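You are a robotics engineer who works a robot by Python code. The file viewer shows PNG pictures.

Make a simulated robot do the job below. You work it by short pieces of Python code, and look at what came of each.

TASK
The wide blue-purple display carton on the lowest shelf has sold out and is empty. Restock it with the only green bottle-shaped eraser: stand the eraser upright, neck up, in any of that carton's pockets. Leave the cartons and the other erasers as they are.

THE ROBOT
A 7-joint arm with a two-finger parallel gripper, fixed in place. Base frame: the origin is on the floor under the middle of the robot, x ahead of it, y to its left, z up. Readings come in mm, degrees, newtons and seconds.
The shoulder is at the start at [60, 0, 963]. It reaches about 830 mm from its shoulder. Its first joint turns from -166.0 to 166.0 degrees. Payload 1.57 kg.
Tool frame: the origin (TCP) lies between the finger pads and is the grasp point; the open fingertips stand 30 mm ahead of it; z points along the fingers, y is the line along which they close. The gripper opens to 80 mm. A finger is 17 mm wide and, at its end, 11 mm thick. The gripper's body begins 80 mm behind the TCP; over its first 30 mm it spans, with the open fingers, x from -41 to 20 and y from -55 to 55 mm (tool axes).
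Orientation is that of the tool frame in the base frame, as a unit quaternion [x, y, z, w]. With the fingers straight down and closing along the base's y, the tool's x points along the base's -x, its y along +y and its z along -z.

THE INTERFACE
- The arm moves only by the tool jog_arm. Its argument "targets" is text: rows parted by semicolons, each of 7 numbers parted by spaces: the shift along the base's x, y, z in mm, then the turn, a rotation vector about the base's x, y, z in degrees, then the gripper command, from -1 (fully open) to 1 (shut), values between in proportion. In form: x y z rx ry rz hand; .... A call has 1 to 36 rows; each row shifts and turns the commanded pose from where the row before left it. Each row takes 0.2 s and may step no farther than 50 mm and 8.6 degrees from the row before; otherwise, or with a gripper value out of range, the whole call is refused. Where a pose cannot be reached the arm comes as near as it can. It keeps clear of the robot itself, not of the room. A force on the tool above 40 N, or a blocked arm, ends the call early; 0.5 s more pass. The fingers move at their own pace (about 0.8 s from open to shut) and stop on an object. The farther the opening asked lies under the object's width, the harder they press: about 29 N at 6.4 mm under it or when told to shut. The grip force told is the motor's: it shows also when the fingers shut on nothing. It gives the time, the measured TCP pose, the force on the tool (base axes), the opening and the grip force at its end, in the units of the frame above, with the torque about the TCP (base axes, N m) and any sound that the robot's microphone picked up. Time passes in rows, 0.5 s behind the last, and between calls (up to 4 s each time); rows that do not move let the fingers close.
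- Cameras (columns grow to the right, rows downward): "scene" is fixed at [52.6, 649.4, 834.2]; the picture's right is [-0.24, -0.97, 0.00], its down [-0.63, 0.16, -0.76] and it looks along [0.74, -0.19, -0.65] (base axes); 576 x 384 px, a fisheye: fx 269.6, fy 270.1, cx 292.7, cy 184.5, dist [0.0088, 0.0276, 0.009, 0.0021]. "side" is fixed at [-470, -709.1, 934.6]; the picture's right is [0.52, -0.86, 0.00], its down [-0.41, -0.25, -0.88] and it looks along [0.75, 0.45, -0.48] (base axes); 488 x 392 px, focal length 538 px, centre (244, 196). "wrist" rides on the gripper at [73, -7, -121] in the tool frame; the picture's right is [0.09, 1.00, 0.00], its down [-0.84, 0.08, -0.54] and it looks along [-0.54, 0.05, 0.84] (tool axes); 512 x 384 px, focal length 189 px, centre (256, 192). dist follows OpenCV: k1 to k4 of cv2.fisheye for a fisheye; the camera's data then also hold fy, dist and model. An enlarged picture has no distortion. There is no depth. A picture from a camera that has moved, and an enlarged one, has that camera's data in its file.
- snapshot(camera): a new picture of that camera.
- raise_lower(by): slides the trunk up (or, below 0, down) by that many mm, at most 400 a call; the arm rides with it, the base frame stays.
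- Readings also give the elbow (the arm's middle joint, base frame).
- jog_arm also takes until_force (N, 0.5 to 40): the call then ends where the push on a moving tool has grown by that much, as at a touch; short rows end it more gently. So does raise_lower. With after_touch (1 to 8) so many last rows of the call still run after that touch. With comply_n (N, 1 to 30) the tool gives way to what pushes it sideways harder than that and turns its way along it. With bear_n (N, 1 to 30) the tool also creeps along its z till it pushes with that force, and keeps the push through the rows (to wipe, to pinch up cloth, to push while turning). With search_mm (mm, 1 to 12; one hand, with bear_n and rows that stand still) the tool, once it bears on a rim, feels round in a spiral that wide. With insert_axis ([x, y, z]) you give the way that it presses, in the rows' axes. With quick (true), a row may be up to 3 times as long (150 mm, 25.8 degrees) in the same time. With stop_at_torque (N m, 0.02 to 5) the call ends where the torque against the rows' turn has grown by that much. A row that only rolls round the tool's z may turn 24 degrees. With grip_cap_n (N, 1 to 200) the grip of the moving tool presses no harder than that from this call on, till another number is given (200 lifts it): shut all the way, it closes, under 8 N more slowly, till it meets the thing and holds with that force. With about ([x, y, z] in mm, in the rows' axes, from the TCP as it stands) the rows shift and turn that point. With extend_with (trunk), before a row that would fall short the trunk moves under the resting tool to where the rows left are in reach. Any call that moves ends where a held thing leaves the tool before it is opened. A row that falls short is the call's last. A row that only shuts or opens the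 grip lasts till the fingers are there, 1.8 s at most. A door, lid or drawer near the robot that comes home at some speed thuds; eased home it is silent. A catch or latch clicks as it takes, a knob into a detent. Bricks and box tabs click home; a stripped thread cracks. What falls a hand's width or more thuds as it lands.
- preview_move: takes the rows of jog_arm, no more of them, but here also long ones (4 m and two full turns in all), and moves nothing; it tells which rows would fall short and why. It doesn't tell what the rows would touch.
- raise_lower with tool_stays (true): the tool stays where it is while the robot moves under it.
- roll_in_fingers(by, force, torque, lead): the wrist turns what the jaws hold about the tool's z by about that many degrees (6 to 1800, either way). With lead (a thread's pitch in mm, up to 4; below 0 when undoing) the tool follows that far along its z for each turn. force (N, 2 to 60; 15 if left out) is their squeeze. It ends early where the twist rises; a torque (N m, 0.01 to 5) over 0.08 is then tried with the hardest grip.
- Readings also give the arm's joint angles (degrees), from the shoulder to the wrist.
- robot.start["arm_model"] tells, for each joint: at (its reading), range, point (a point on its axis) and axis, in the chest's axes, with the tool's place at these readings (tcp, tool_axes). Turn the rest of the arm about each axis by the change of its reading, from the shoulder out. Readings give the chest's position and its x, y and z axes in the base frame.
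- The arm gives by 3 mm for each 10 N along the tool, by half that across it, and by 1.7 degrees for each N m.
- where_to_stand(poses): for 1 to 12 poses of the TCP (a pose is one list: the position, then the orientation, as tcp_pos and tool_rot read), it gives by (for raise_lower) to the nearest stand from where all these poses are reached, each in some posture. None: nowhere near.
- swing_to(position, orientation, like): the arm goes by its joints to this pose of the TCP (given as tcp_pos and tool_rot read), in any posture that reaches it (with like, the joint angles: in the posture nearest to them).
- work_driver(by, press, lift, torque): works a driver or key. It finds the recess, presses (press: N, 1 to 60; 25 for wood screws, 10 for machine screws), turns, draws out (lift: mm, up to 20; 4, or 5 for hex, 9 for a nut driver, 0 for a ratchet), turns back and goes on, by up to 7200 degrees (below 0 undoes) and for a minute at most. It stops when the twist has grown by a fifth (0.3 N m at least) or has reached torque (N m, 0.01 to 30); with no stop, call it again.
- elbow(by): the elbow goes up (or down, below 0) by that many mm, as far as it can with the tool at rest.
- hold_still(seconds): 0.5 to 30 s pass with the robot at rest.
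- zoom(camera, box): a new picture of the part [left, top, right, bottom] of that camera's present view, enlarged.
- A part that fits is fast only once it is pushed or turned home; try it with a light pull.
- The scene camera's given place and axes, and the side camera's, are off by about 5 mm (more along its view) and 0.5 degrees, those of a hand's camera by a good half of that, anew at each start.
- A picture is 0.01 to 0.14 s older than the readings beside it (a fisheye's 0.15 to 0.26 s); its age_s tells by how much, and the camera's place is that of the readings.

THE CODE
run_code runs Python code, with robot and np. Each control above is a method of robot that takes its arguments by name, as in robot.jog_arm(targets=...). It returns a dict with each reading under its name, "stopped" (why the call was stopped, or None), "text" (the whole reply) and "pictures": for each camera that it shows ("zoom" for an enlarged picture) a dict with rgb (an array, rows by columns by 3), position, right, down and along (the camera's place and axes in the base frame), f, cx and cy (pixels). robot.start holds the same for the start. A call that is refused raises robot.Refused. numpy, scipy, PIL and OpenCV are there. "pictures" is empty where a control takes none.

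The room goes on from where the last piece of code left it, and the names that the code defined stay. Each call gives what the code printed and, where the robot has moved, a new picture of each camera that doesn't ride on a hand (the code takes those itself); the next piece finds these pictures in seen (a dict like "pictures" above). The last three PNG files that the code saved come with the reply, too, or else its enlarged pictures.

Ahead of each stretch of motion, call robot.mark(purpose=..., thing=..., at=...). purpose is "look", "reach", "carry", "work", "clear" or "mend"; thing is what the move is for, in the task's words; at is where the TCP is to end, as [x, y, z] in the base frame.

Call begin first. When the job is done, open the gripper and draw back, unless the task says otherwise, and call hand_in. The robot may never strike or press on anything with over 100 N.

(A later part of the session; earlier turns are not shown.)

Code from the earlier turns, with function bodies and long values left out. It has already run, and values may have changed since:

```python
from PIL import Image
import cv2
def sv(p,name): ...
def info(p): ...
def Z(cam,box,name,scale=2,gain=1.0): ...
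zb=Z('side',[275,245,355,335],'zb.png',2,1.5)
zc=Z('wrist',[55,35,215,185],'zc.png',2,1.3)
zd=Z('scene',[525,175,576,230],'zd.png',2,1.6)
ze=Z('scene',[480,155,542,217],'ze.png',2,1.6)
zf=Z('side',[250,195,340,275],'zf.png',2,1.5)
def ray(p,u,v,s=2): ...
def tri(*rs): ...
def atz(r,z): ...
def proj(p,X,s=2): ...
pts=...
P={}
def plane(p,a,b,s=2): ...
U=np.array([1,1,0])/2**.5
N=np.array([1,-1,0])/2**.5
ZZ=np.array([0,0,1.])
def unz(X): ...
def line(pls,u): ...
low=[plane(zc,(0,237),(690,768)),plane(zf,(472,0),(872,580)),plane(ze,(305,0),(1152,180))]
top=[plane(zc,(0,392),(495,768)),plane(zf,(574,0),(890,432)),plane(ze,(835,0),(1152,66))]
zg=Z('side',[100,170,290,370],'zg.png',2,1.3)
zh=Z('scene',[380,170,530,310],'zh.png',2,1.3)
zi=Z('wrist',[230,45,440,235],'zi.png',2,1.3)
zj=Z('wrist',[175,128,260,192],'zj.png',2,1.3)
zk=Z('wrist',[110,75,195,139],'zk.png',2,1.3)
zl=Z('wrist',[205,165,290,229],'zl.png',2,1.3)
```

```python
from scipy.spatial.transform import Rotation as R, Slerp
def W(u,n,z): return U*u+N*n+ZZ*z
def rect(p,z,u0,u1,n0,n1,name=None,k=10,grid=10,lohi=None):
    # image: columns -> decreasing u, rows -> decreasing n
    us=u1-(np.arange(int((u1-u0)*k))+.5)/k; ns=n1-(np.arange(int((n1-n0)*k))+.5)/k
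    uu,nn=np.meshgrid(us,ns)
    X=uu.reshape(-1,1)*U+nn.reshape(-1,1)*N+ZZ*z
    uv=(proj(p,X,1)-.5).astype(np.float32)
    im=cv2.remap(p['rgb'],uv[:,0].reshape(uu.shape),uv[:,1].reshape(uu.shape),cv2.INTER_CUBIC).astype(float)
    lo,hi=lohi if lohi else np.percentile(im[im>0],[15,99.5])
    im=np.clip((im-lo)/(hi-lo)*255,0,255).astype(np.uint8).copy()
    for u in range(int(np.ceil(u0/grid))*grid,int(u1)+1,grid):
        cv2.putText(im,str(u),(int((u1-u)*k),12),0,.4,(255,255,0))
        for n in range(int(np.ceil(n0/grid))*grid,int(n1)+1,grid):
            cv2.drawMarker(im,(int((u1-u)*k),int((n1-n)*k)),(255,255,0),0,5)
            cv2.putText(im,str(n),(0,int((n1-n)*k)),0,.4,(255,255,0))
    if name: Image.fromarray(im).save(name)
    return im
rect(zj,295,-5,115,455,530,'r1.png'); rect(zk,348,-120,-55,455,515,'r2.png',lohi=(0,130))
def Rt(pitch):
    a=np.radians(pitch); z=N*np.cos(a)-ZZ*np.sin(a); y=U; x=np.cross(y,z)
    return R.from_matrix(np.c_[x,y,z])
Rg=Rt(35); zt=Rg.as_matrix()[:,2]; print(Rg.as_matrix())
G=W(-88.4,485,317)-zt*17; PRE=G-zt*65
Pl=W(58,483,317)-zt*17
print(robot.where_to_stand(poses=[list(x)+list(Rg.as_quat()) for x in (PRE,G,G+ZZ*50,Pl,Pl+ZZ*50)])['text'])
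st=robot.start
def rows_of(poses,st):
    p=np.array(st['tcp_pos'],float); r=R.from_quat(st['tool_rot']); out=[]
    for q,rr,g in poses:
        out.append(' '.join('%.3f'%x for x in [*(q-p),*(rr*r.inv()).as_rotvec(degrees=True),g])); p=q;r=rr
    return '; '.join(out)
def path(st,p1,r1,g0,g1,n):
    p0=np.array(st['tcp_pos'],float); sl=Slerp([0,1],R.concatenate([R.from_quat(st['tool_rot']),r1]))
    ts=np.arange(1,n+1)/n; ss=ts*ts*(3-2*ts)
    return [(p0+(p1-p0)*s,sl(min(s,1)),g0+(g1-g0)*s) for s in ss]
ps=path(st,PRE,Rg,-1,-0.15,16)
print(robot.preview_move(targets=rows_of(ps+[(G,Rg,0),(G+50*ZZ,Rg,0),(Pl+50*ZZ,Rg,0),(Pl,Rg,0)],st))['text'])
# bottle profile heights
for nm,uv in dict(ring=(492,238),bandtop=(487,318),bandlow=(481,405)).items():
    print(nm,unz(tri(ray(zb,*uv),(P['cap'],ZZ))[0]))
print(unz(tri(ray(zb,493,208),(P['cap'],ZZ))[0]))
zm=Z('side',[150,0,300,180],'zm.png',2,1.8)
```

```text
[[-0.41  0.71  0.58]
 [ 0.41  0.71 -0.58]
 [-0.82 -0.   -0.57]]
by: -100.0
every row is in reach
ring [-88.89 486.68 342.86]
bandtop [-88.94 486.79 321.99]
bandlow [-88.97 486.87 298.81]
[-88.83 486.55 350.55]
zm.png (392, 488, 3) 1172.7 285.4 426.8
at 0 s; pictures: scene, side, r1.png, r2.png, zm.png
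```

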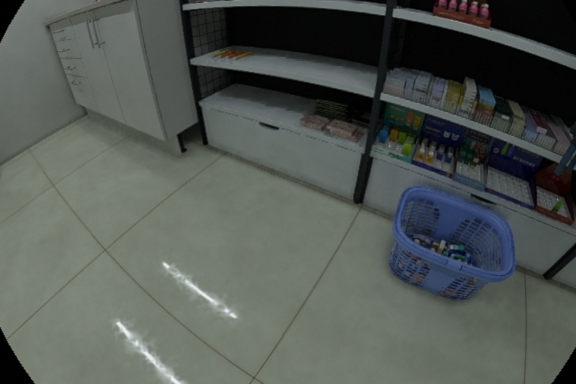

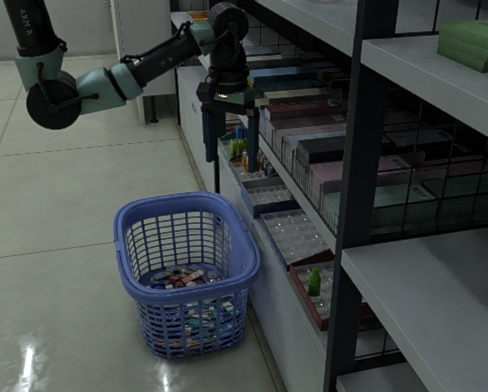

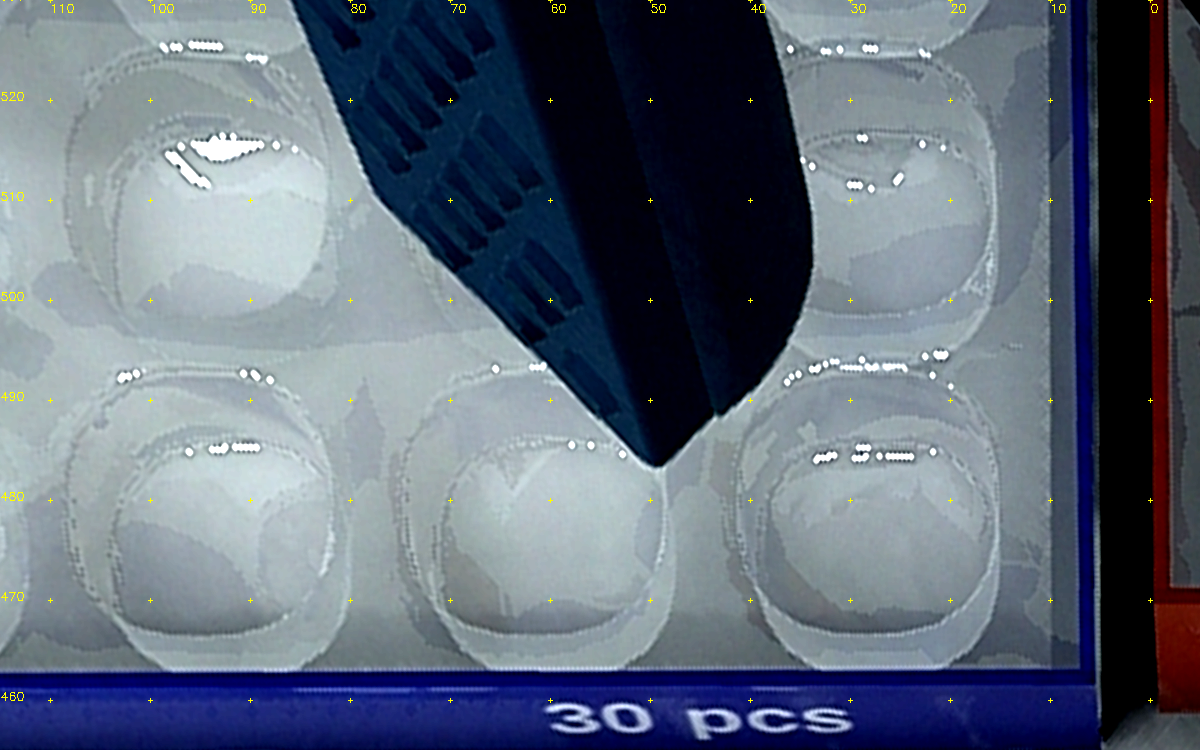

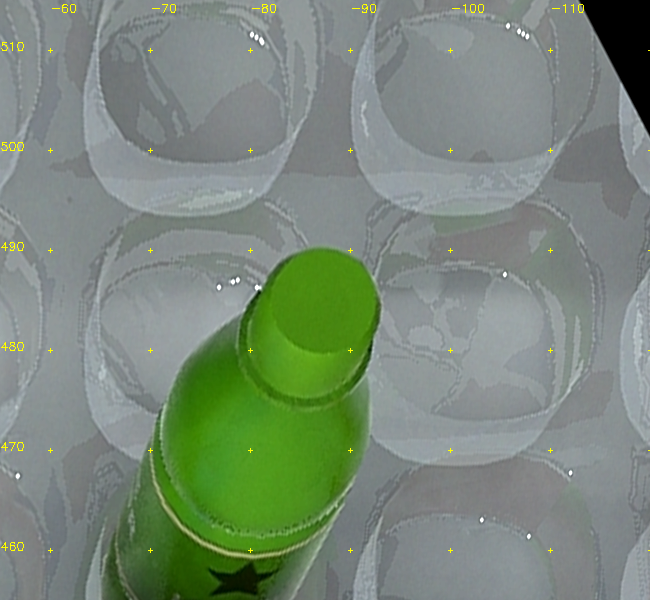

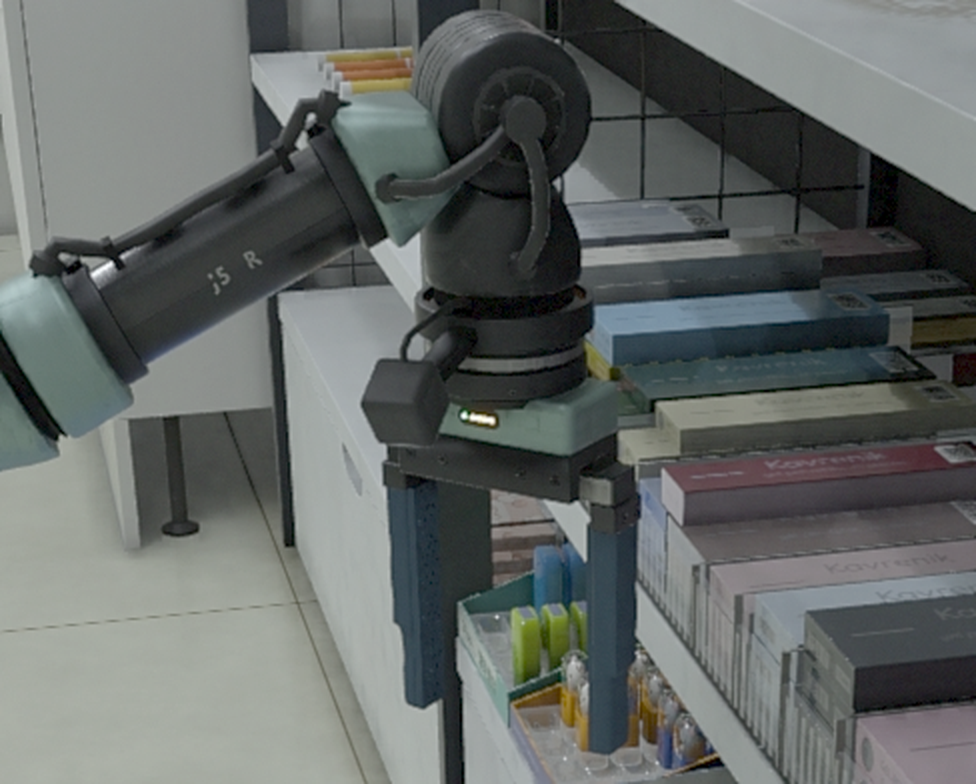

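```python
robot.mark(purpose='reach',thing='green bottle-shaped eraser',at=[float(x) for x in G])
st=robot.jog_arm(targets=rows_of(ps,st)); print(st['text']); print(unz(st['tcp_pos']),unz(PRE),(R.from_quat(st['tool_rot'])*Rg.inv()).as_rotvec(degrees=True))
w1=robot.snapshot(camera='wrist')['pictures']['wrist']
Image.fromarray(w1['rgb']).resize((1024,768),Image.LANCZOS).save('w1.png')
c=proj(w1,W(-88,484,320),1); print(c)
zn=Z('wrist',[int(c[0]-60),int(c[1]-45),int(c[0]+60),int(c[1]+45)],'zn.png',2,1.3)
c=proj(w1,W(50,480,293),1); print(c)
zo=Z('wrist',[int(c[0]-60),int(c[1]-45),int(c[0]+60),int(c[1]+45)],'zo.png',2,1.3)
```

```text
time: 3.8
tcp_pos: [232.7, -358.6, 363.9]
tool_rot: [0.342, 0.819, -0.177, 0.426]
ft_force: [0.8, 0.3, -0.5]
ft_torque: [0.01, -0.01, -0.01]
gripper_width: 45.2
gripper_force: 0.1
joint angles: [40.4, -11.1, 28.8, 71.1, 73.0, -23.4, -81.0]
elbow: [27.4, 10.8, 662.3]
joints allow a turn about the tool's z of: [250.0, -90.0]
trunk travel left (down, up): [-338.0, 652.0]
chest position: [1.2, 0.8, 963.7]
chest axes: [[1.0, 0.0, 0.0], [0.0, 1.0, 0.0], [0.0, 0.0, 1.0]]
[-89.02 418.11 363.9 ] [-88.4  417.83 364.03] [ 0.11 -0.01 -0.29]
[256.76 151.31]
zn.png (384, 512, 3) 807.1 256.0 366.9
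[380.77 137.15]
zo.png (384, 512, 3) 807.1 -273.1 426.7
at 4 s; pictures: scene, side, w1.png, zn.png, zo.png
```

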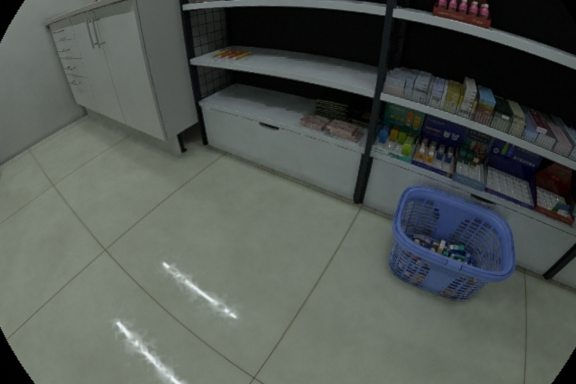

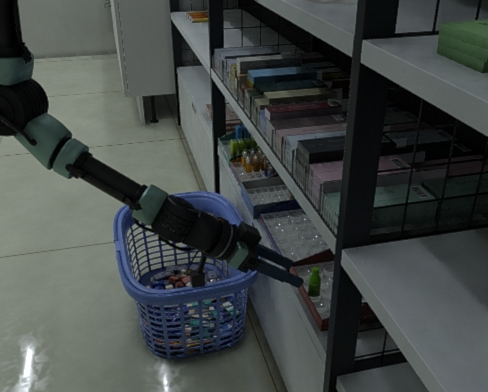

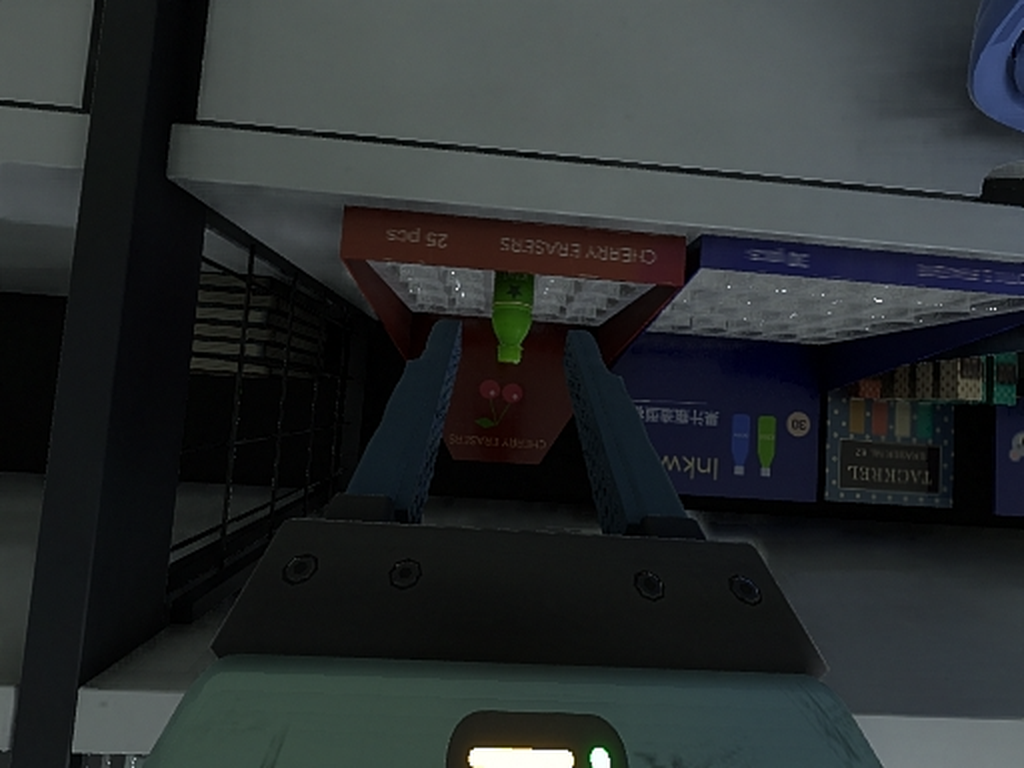

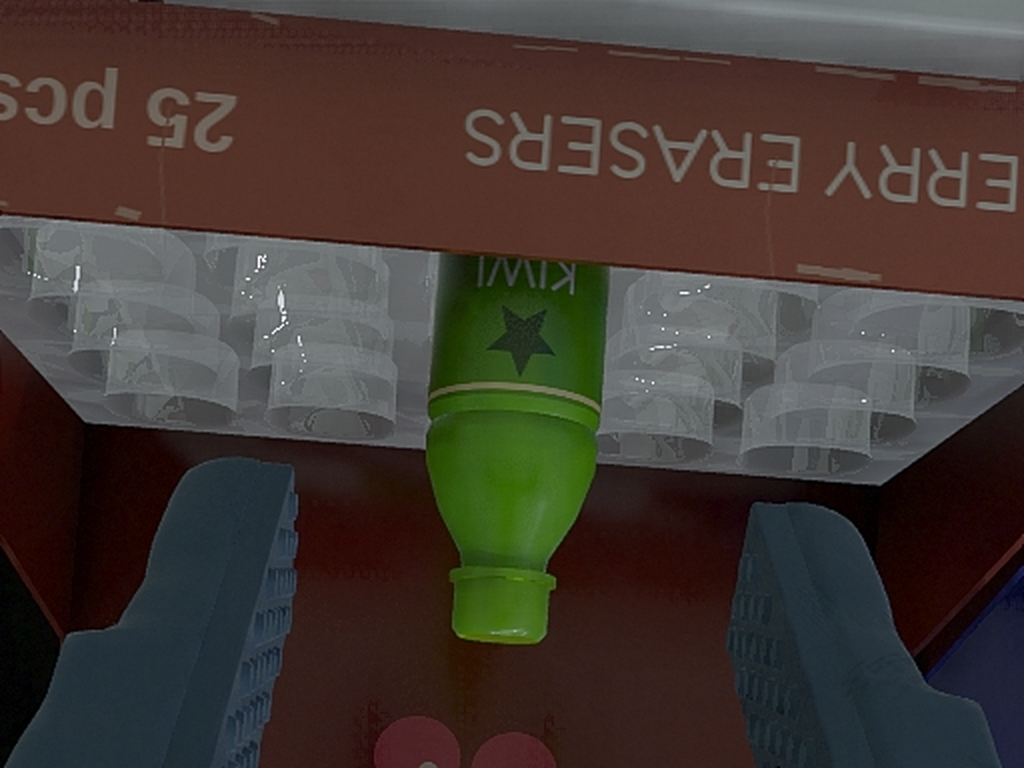

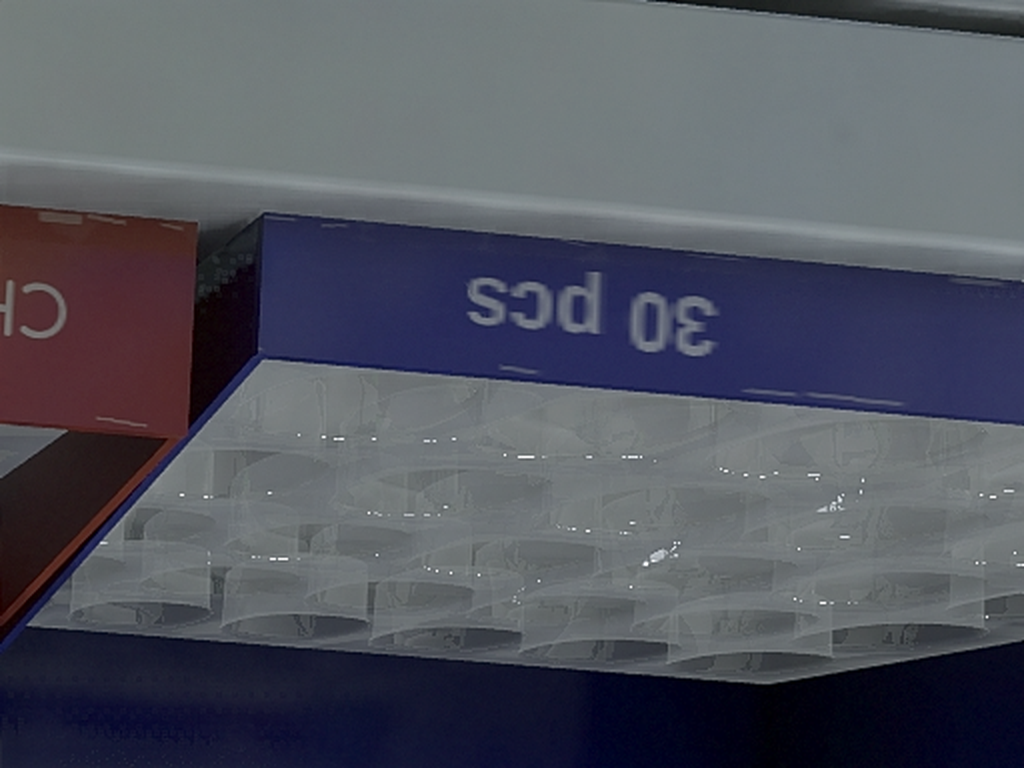

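```python
st1=st
zp=Z('wrist',[150,85,235,149],'zp.png',2,1.5)
zq=Z('side',[262,240,344,306],'zq.png',2,1.6)
zr=Z('scene',[525,175,576,230],'zr.png',2,1.6)
```

```text
zp.png (384, 512, 3) 1134.9 637.0 642.0
zq.png (392, 488, 3) 3198.4 -106.4 -261.3
zr.png (576, 576, 3) 1240.9 -1389.3 162.7
at 4 s; pictures: zp.png, zq.png, zr.png
```

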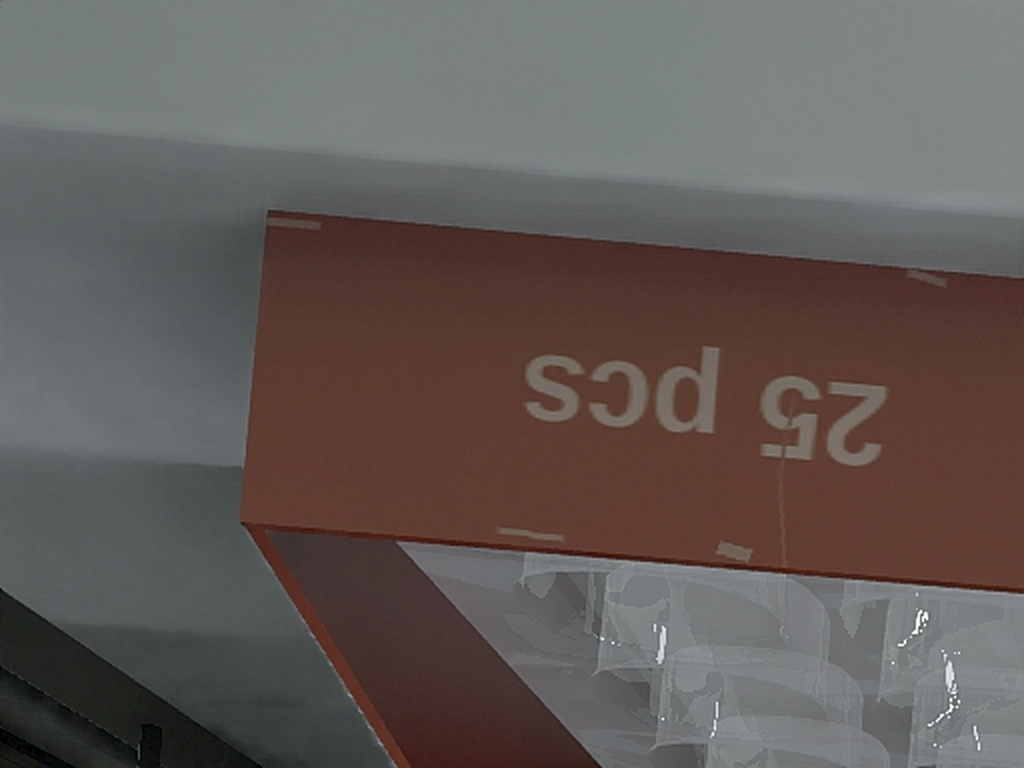

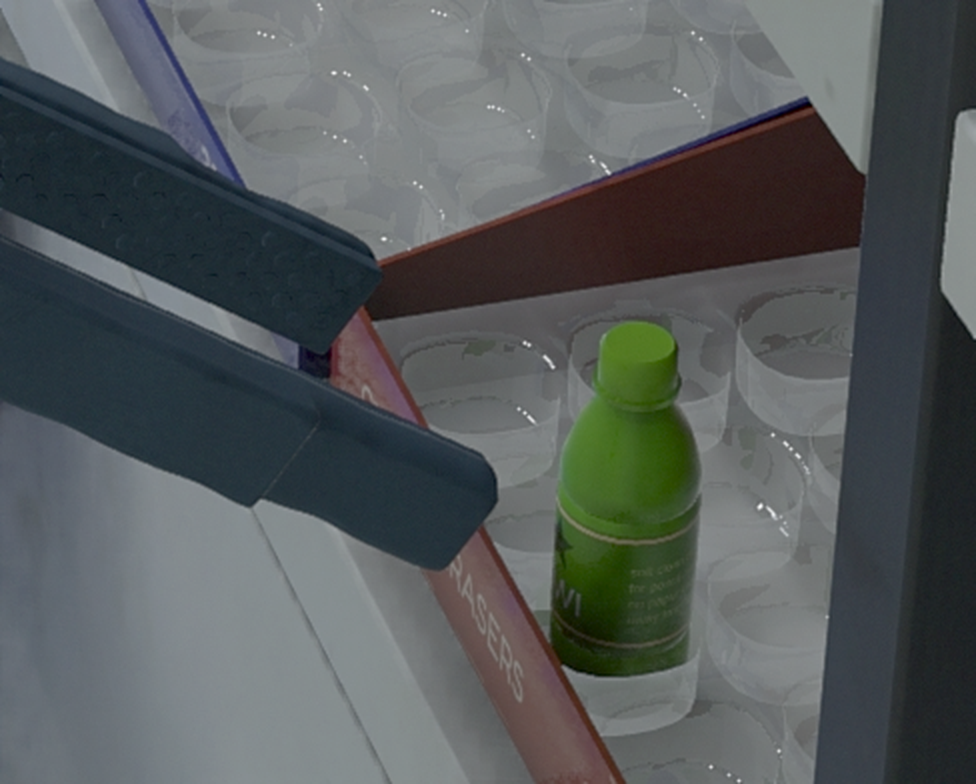

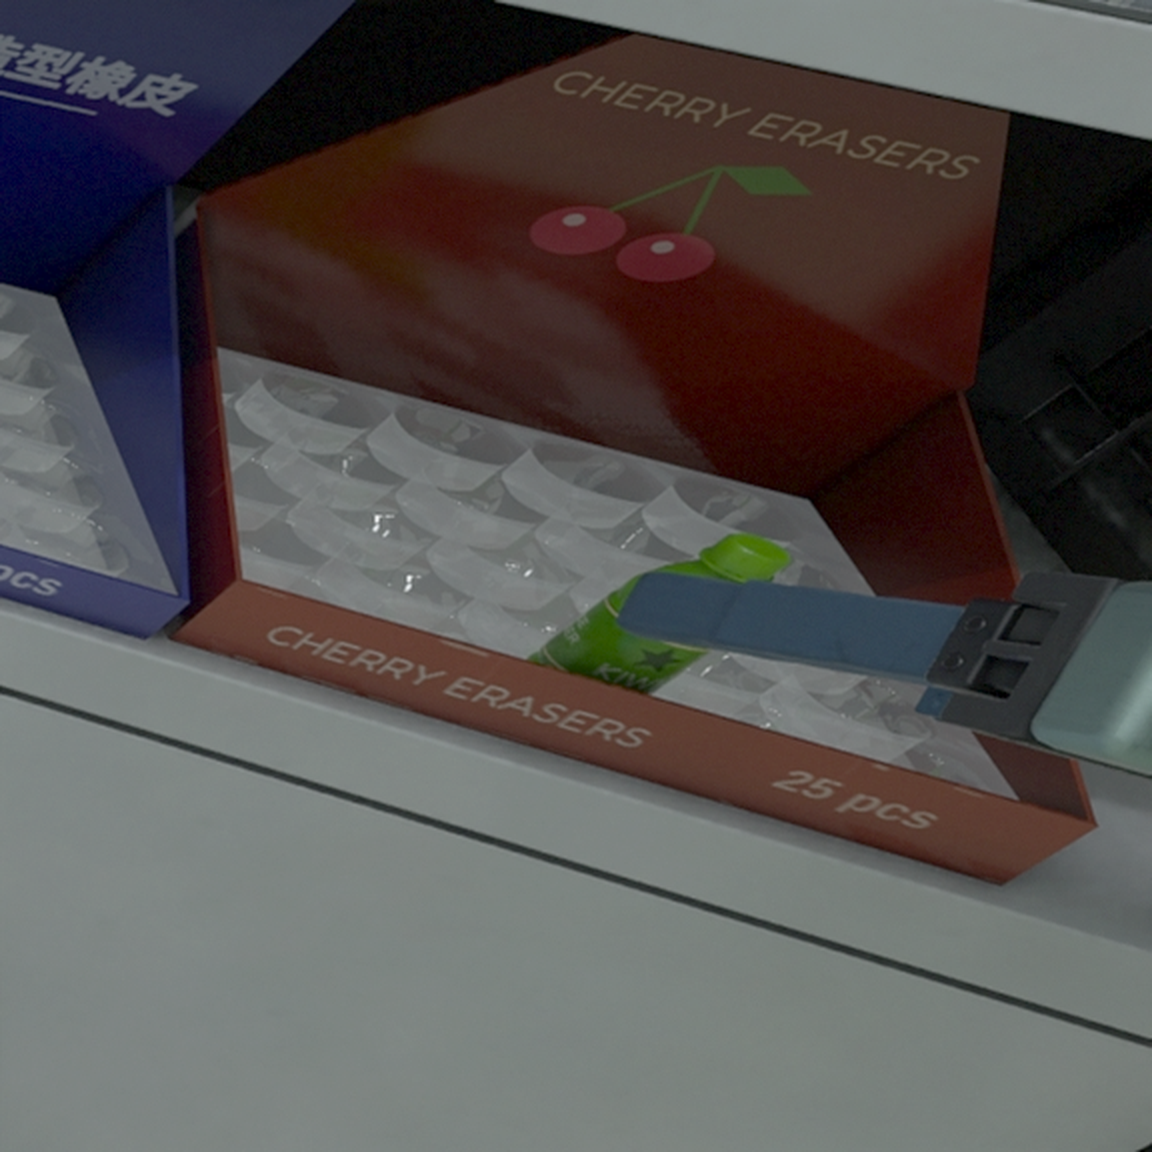

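```python
from scipy.optimize import least_squares
def camof(p):
    x=p['position']
    return 1 if x[0]<-400 else (2 if x[1]>600 else 0)
def fix(p,c):
    c=c[6*camof(p):][:6]; M=np.c_[p['right'],p['down'],p['along']]
    M2=M@R.from_rotvec(c[3:],degrees=True).as_matrix(); q=dict(p)
    q['position']=p['position']+M@c[:3]; q['right'],q['down'],q['along']=M2.T
    return q
def T(s,v): return np.array(s['tcp_pos'])+R.from_quat(s['tool_rot']).apply(v)
obs={
'cap':[(zb,493,208),(zk,309,409),(zd,760,548),(zn,499,633),(zq,639,343)],
'star':[(zn,522,339),(zk,490,313),(zd,657,658)],
'redFR_top':[(zb,551,656),(zc,362,63),(zd,1098,825),(zp,241,521)],
'redFR_bot':[(zb,540,755),(zc,416,70),(zd,1002,884),(zp,267,210)],
'redFL_top':[(zb,273,158),(zd,237,580),(zo,188,437),(zj,245,97)],
'redFL_bot':[(zj,289,54),(zd,172,638),(zo,197,223)],
'bluFR_top':[(zb,248,177),(zj,306,97),(zd,189,600),(zo,258,355),(zf,412,688),(ze,985,847)],
'bluFR_bot':[(zb,245,236),(zj,333,67),(zd,145,639),(zo,262,213),(zf,410,755),(ze,937,887)],
'bluFL_top':[(zf,139,184),(ze,94,587),(zl,763,470)],
'bluBR_tray':[(ze,845,525),(zo,22,628)],
'redBR_tray':[(zd,809,500),(zn,87,423)],
}
del obs['bluBR_tray']
# finger tip inner edge middles (tool frame known)
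known=[(zq,T(st1,[0,22.6,30]),352,311,1.0),(zn,T(st1,[8,-22.6,29.5]),293,465,1.0),(zn,T(st1,[8,22.6,29.5]),753,503,1.0),(zj,T(robot.start,[8,-40,29.5]),418,371,1.0)]
def solve():
    ks=list(obs); x0=np.r_[np.zeros(18),np.concatenate([tri(*[ray(*a) for a in obs[k]])[0] for k in ks])]
    def err(p,X,u,v,c):
        q=fix(p,c); return (proj(q,X)-[u,v])/2/q['f']*((X-q['position'])@q['along'])
    def res(x):
        c=x[:18]; r=[c/np.array([2,2,3,.25,.25,.25]+[4,4,8,.4,.4,.4]*2)]
        for i,k in enumerate(ks):
            for p,u,v in obs[k]: r.append(err(p,x[18+3*i:21+3*i],u,v,c)/.4)
        for p,X,u,v,s in known: r.append(err(p,X,u,v,c)/s)
        return np.concatenate(r)
    s=least_squares(res,x0); print(s.x[:18].reshape(3,6)); print('rms',np.sqrt(np.mean(s.fun[18:]**2)),'max',abs(s.fun[18:]).max(),s.fun[-2*len(known):])
    Q={k:s.x[18+3*i:21+3*i] for i,k in enumerate(ks)}
    for k in Q: print(k,unz(Q[k]))
    return s.x[:18],Q
C,Q=solve()
def atn(r,n):
    o,d=r; return o+d*(n-o@N)/(d@N)
nb=unz(Q['cap'])[1]
for uv in[(440,255),(609,268),(428,400),(601,412),(427,440),(597,455)]: print(unz(atn(ray(fix(zn,C),*uv),nb)))
def atu(r,u):
    o,d=r; return o+d*(u-o@U)/(d@U)
ub=unz(Q['cap'])[0]
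for uv in[(639,343),(629,505),(620,630)]: print(unz(atu(ray(fix(zq,C),*uv),ub)))
rect(fix(zj,C),295,5,115,455,505,'r1.png');rect(fix(zo,C),295,5,115,455,505,'r2.png',lohi=(55,110));rect(fix(zf,C),295,5,115,455,505,'r3.png',lohi=(50,100));
```

```text
[[ 0.03 -1.02  0.2   0.28 -0.22  0.16]
 [-1.63  1.66  2.01  0.06 -0.22  0.26]
 [ 0.39  1.53  0.38 -0.23  0.11 -0.3 ]]
rms 0.4139762528715117 max 1.0841593514355137 [-0.04  0.81  0.43  0.45 -0.81  0.31  0.92 -0.48]
cap [-89.29 481.1  350.7 ]
star [-89.25 470.86 315.53]
redFR_top [-175.93  462.86  307.75]
redFR_bot [-175.99  462.52  282.21]
redFL_top [ -3.85 462.35 307.93]
redFL_bot [ -3.97 462.11 282.78]
bluFR_top [  2.27 458.57 299.07]
bluFR_bot [  2.31 458.62 282.18]
bluFL_top [211.49 457.71 299.82]
redBR_tray [-174.44  616.19  298.3 ]
[-100.12  481.1   302.59]
[-78.34 481.1  302.41]
[-100.28  481.1   321.43]
[-78.09 481.1  321.16]
[-100.03  481.1   326.57]
[-78.22 481.1  326.75]
[-89.29 481.15 350.75]
[-89.29 481.38 319.91]
[-89.29 481.36 295.51]
at 4 s; pictures: r1.png, r2.png, r3.png
```

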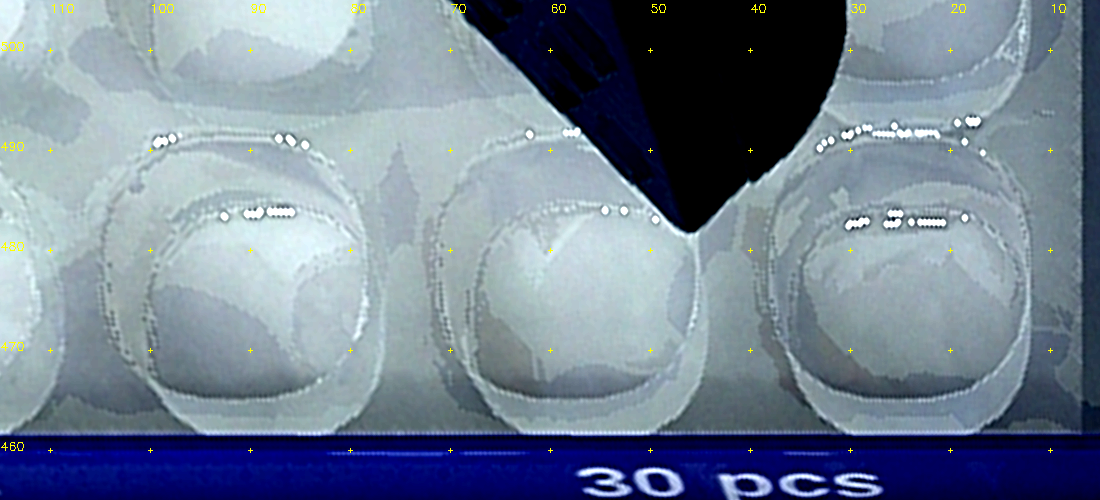

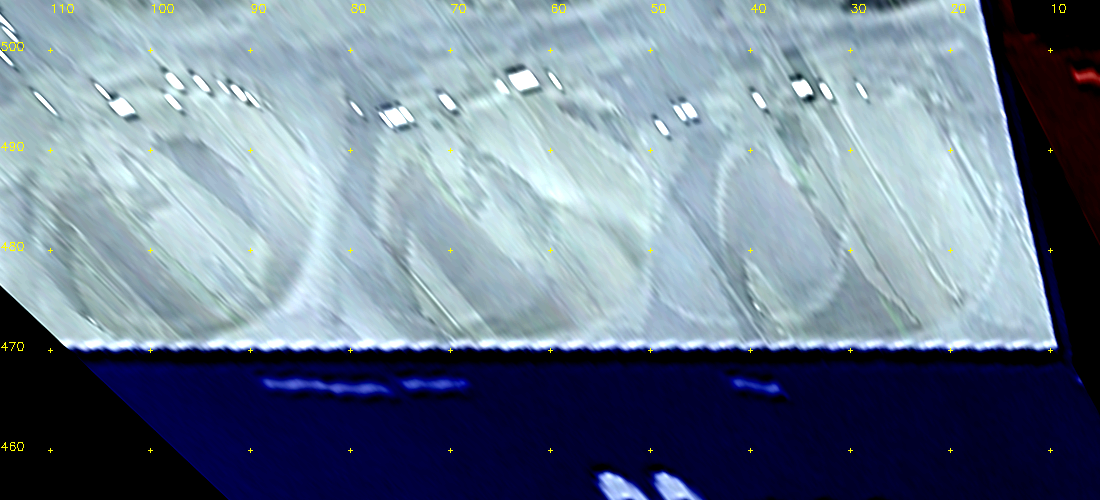

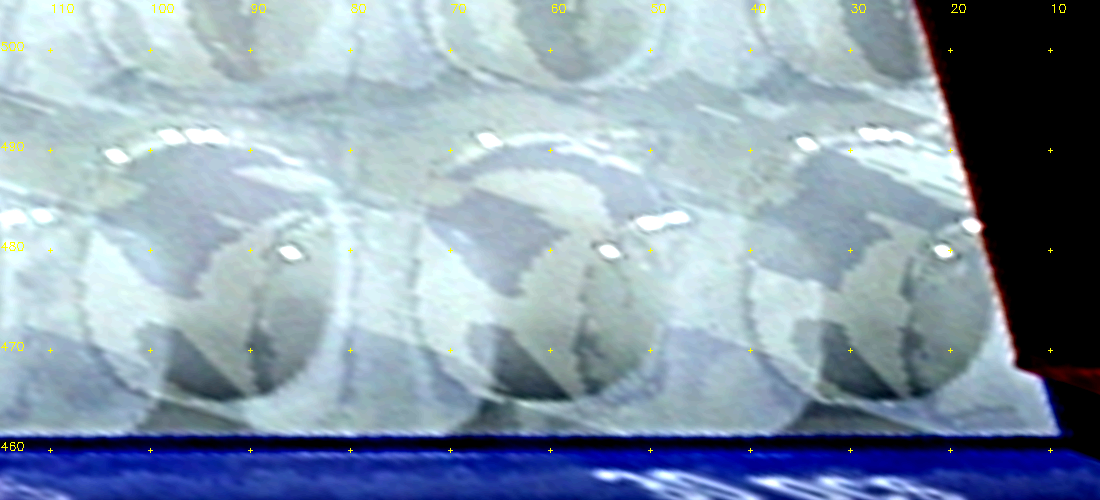

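```python
ims=[]
for p,lh in((zj,None),(zo,(55,110)),(zf,(50,100))):
    im=rect(fix(p,C),297.3,5,115,455,497,None,lohi=lh)
    for uc in (24.6,57.5,90.4): cv2.circle(im,(int((115-uc)*10),int((497-476.2)*10)),110,(255,0,0),1)
    ims.append(im)
Image.fromarray(np.vstack(ims)).save('r1.png')
```

```text
at 4 s; pictures: r1.png
```

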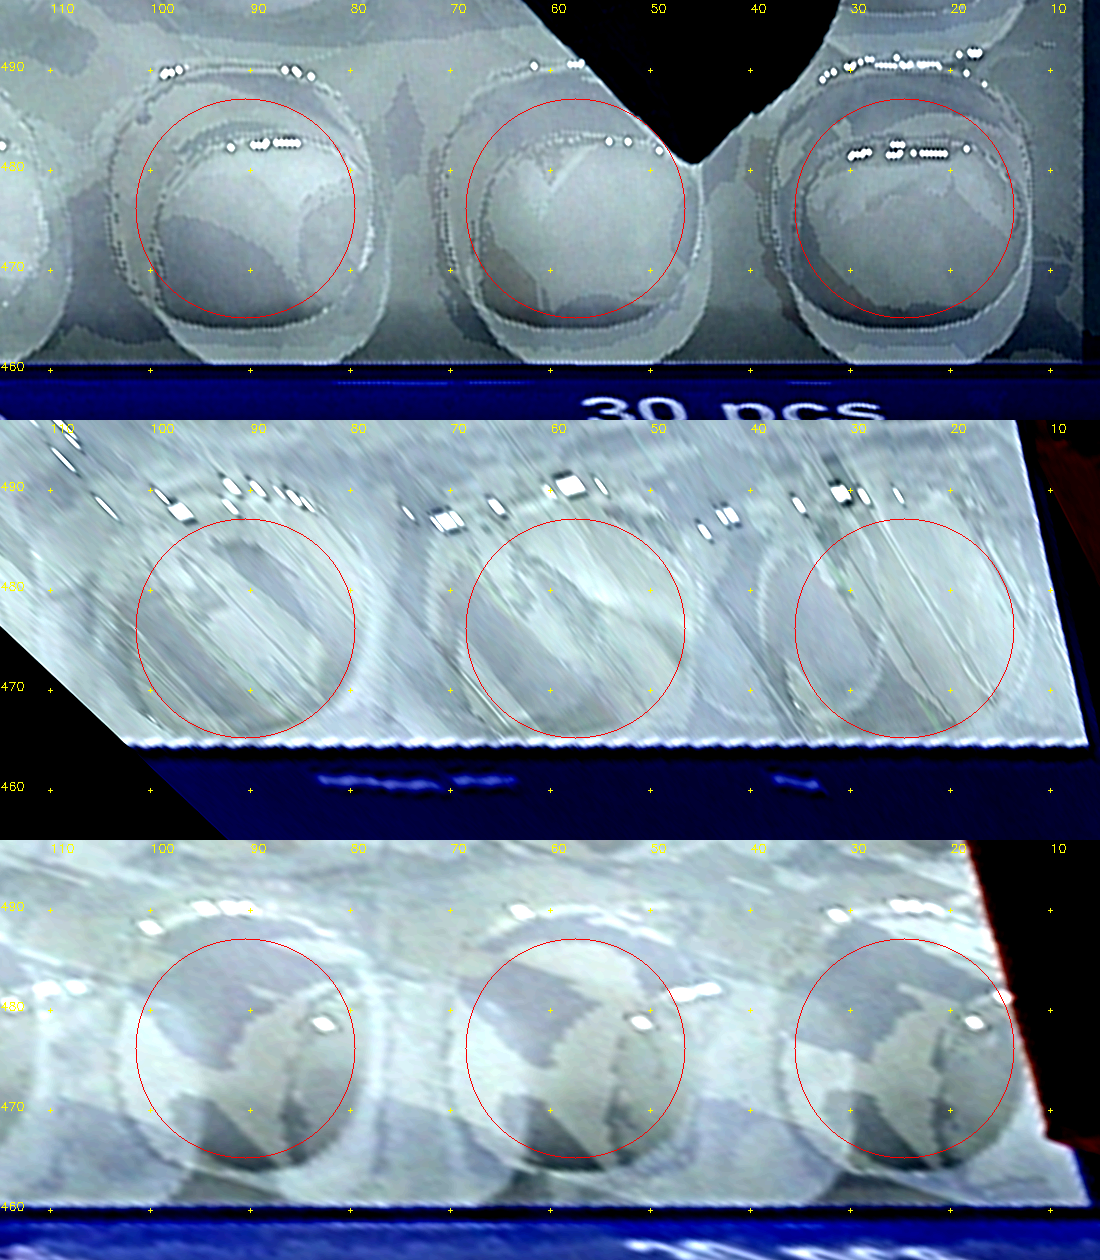

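```python
B=W(-89.25,481.3,319.5); G=B-zt*14
robot.mark(purpose='reach',thing='green bottle-shaped eraser',at=[float(x) for x in G])
st=robot.jog_arm(targets=rows_of(path(st,G,Rg,-0.15,0.05,7),st)); print(st['text']); print(unz(st['tcp_pos']),unz(G),(R.from_quat(st['tool_rot'])*Rg.inv()).as_rotvec(degrees=True))
zs=Z('wrist',[176,105,336,225],'zs.png',2,1.4)
zt_=Z('side',[262,240,344,306],'zt.png',2,1.6)
```

```text
time: 5.4
tcp_pos: [269.8, -396.6, 327.5]
tool_rot: [0.337, 0.82, -0.175, 0.428]
ft_force: [-0.4, 0.2, 0.4]
ft_torque: [0.0, 0.01, 0.01]
gripper_width: 38.1
gripper_force: 0.0
joint angles: [45.9, 7.3, 35.9, 45.0, 82.5, -27.0, -108.4]
elbow: [89.1, -59.6, 669.2]
joints allow a turn about the tool's z of: [280.0, -60.0]
trunk travel left (down, up): [-338.0, 652.0]
chest position: [1.2, 0.8, 963.7]
chest axes: [[1.0, 0.0, 0.0], [0.0, 1.0, 0.0001], [0.0, -0.0001, 1.0]]
[-89.66 471.22 327.5 ] [-89.25 469.83 327.53] [-0.   -0.12  0.36]
zs.png (384, 512, 3) 605.3 256.0 278.4
zt.png (392, 488, 3) 3198.4 -106.4 -261.3
at 5 s; pictures: scene, side, zs.png, zt.png
```

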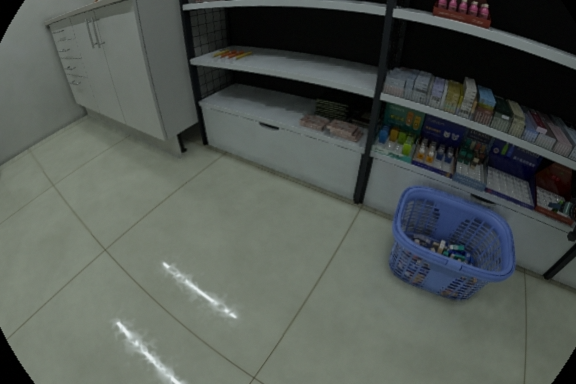

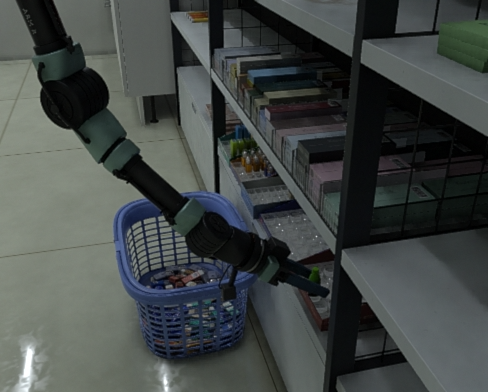

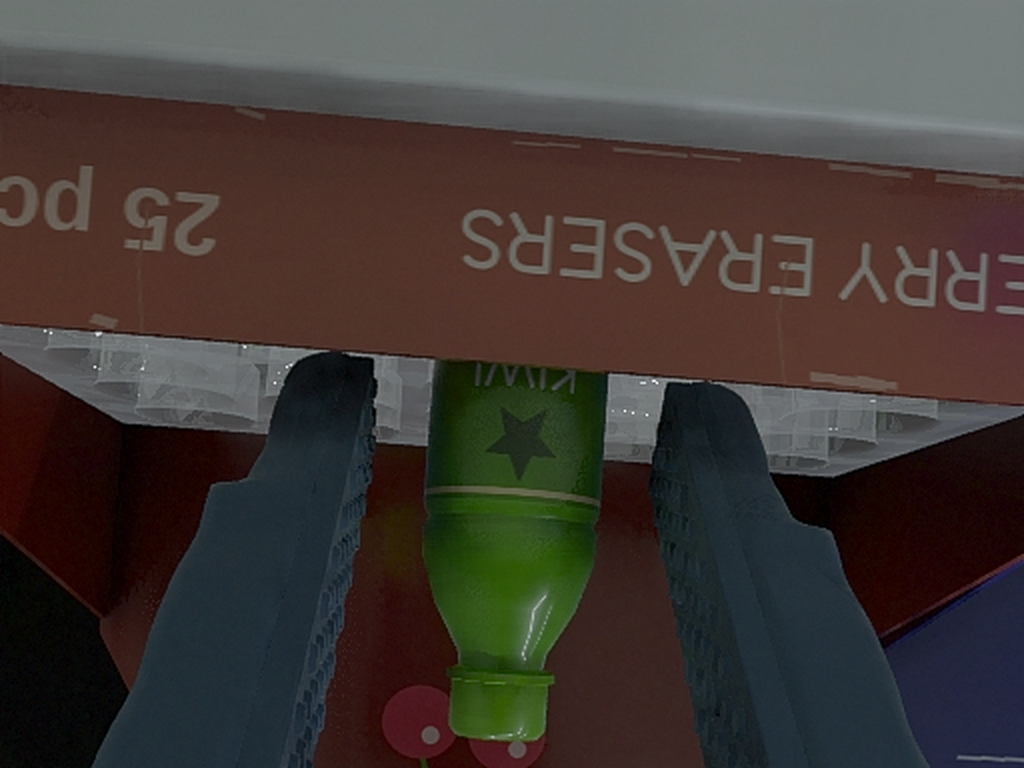

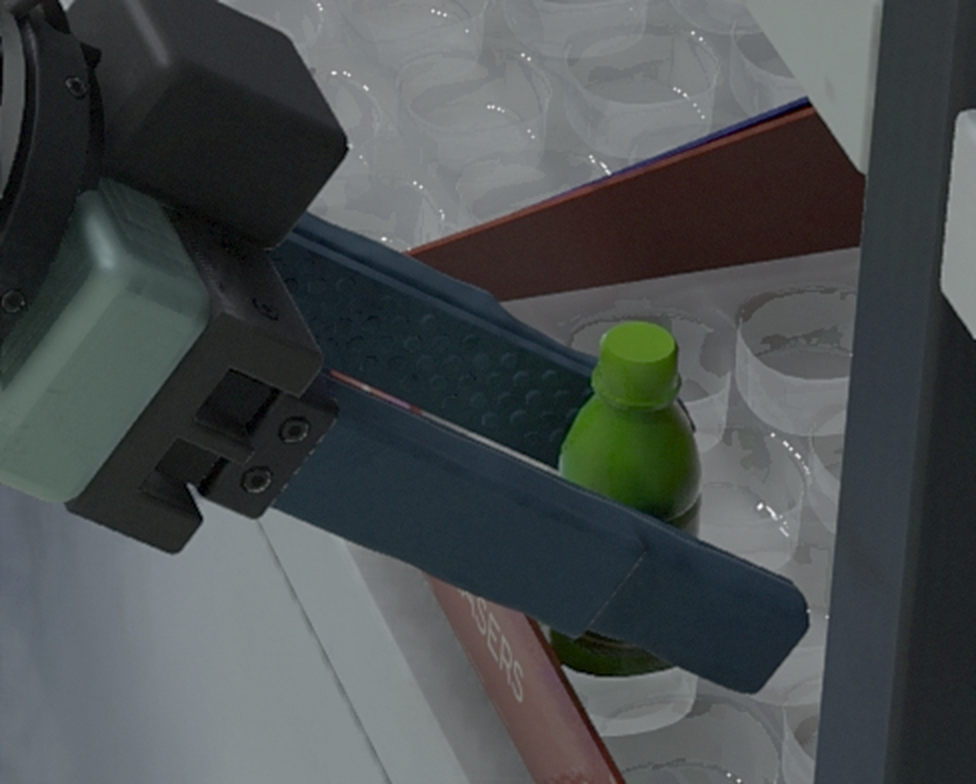

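```python
st2=st
st=robot.jog_arm(targets='0 0 0 0 0 0 1',grip_cap_n=15); print(st['text']); stg=st
zu=Z('wrist',[176,105,336,225],'zu.png',2,1.4)
zv=Z('side',[262,240,344,306],'zv.png',2,1.6)
```

```text
time: 6.8
tcp_pos: [269.9, -395.0, 327.6]
tool_rot: [0.336, 0.82, -0.177, 0.428]
ft_force: [-0.1, 0.6, 0.4]
mean force: [-0.23, -0.08, -0.08]
ft_torque: [0.01, 0.01, -0.01]
gripper_width: 20.9
gripper_force: 13.6
joint angles: [45.5, 7.0, 35.9, 45.2, 83.6, -26.6, -109.3]
elbow: [88.4, -54.0, 667.4]
joints allow a turn about the tool's z of: [280.0, -60.0]
trunk travel left (down, up): [-338.0, 652.0]
chest position: [1.2, 0.8, 963.7]
chest axes: [[1.0, 0.0, 0.0], [0.0, 1.0, 0.0], [0.0, 0.0, 1.0]]
zu.png (384, 512, 3) 605.3 256.0 278.4
zv.png (392, 488, 3) 3198.4 -106.4 -261.3
at 7 s; pictures: scene, side, zu.png, zv.png
```

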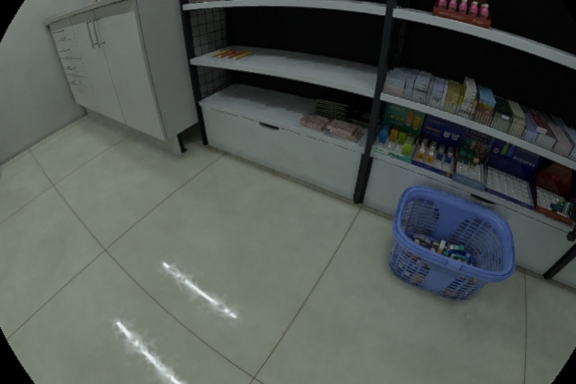

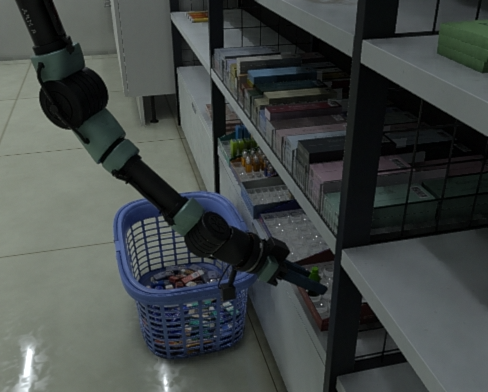

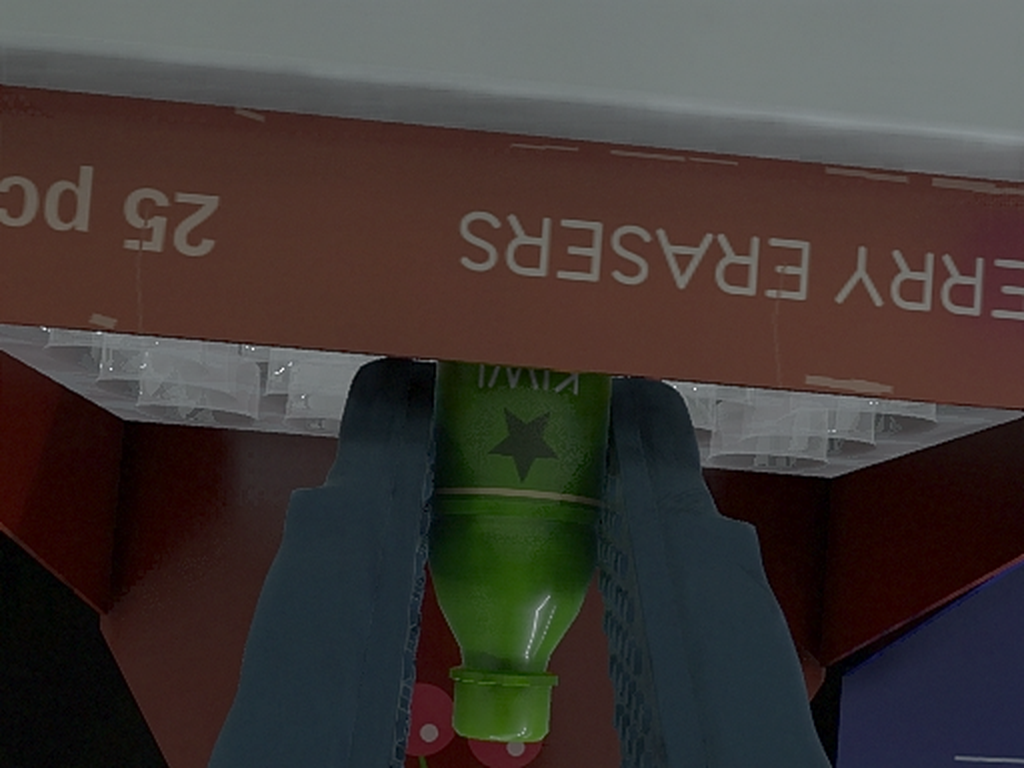

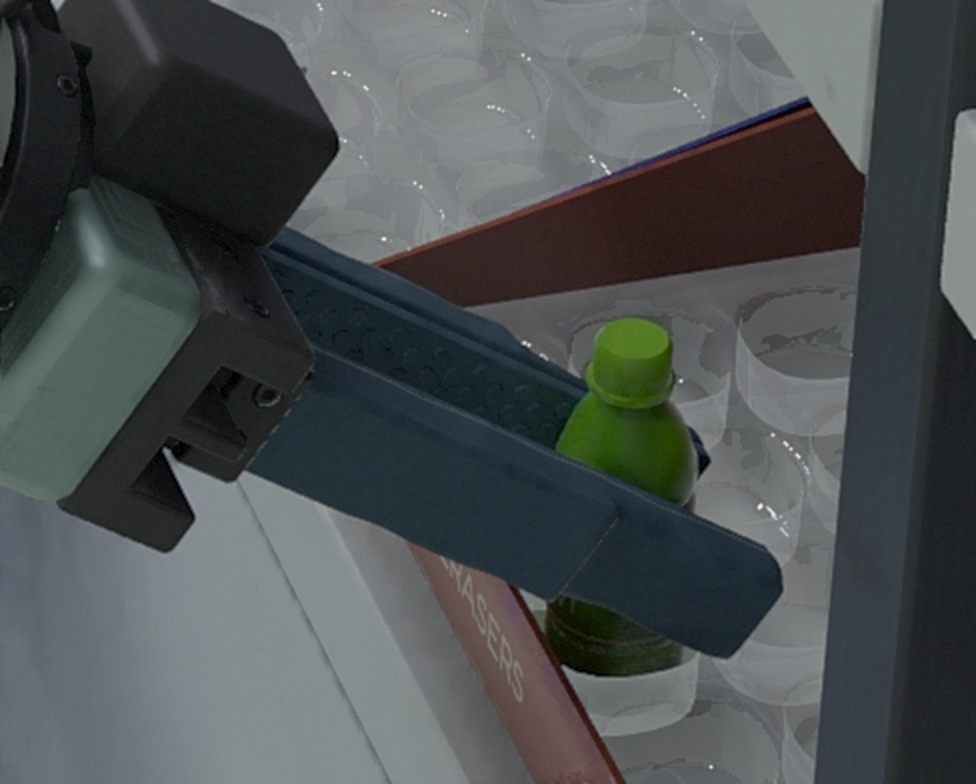

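```python
cap=tri(ray(fix(zu,C),501,734),ray(fix(zv,C),633,339)); print(unz(cap[0]),cap[1],unz(st['tcp_pos']))
POCK=np.array([57.7,477.1])
g=unz(st['tcp_pos']); b=unz(cap[0]); du,dn=POCK-b[:2]-np.array([0,.15]); print(du,dn)
prof=[(0,4),(0,14),(0,27),(.03,39),(.14,46),(.32,48),(.53,48),(.73,47),(.88,43),(.97,35),(1,26),(1,21)]
r0=R.from_quat(st['tool_rot'])
ps=[(W(g[0]+du*s,g[1]+dn*s,g[2]+h),r0,1) for s,h in prof]
rows=rows_of(ps,st); pv=robot.preview_move(targets=rows)['text']; print(pv)
if 'every row' in pv:
    robot.mark(purpose='carry',thing='green bottle-shaped eraser',at=[float(x) for x in W(g[0]+du,g[1]+dn,g[2])])
    st=robot.jog_arm(targets=rows); print(st['text']); print(unz(st['tcp_pos']),unz(ps[-1][0]),(R.from_quat(st['tool_rot'])*r0.inv()).as_rotvec(degrees=True))
    zw=Z('wrist',[166,90,346,225],'zw.png',2,1.4)
    zx=Z('side',[255,200,337,266],'zx.png',2,1.6)
    zy=Z('scene',[500,160,550,210],'zy.png',2,1.6)
```

```text
[-88.8  480.23 351.62] [0.26 0.26] [-88.46 470.16 327.6 ]
146.49947066545175 -3.2751157154515567
every row is in reach
time: 9.6
tcp_pos: [371.0, -289.3, 350.5]
tool_rot: [0.336, 0.82, -0.177, 0.429]
ft_force: [-0.2, -0.2, -0.3]
ft_torque: [-0.01, 0.04, -0.04]
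gripper_width: 20.9
gripper_force: 14.3
joint angles: [69.3, -6.3, -22.8, 64.0, 2.1, -2.9, -5.3]
elbow: [71.8, 8.6, 661.2]
joints allow a turn about the tool's z of: [290.0, -360.0]
trunk travel left (down, up): [-338.0, 652.0]
chest position: [1.2, 0.8, 963.7]
chest axes: [[1.0, 0.0, 0.0], [0.0, 1.0, 0.0], [0.0, 0.0, 1.0]]
[ 57.77 466.9  350.5 ] [ 58.04 466.88 348.6 ] [-0.04 -0.09  0.02]
zw.png (384, 512, 3) 538.0 256.0 290.1
zx.png (392, 488, 3) 3198.4 -64.8 -23.8
zy.png (576, 576, 3) 1512.7 -1428.7 284.0
at 10 s; pictures: scene, side, zw.png, zx.png, zy.png
```

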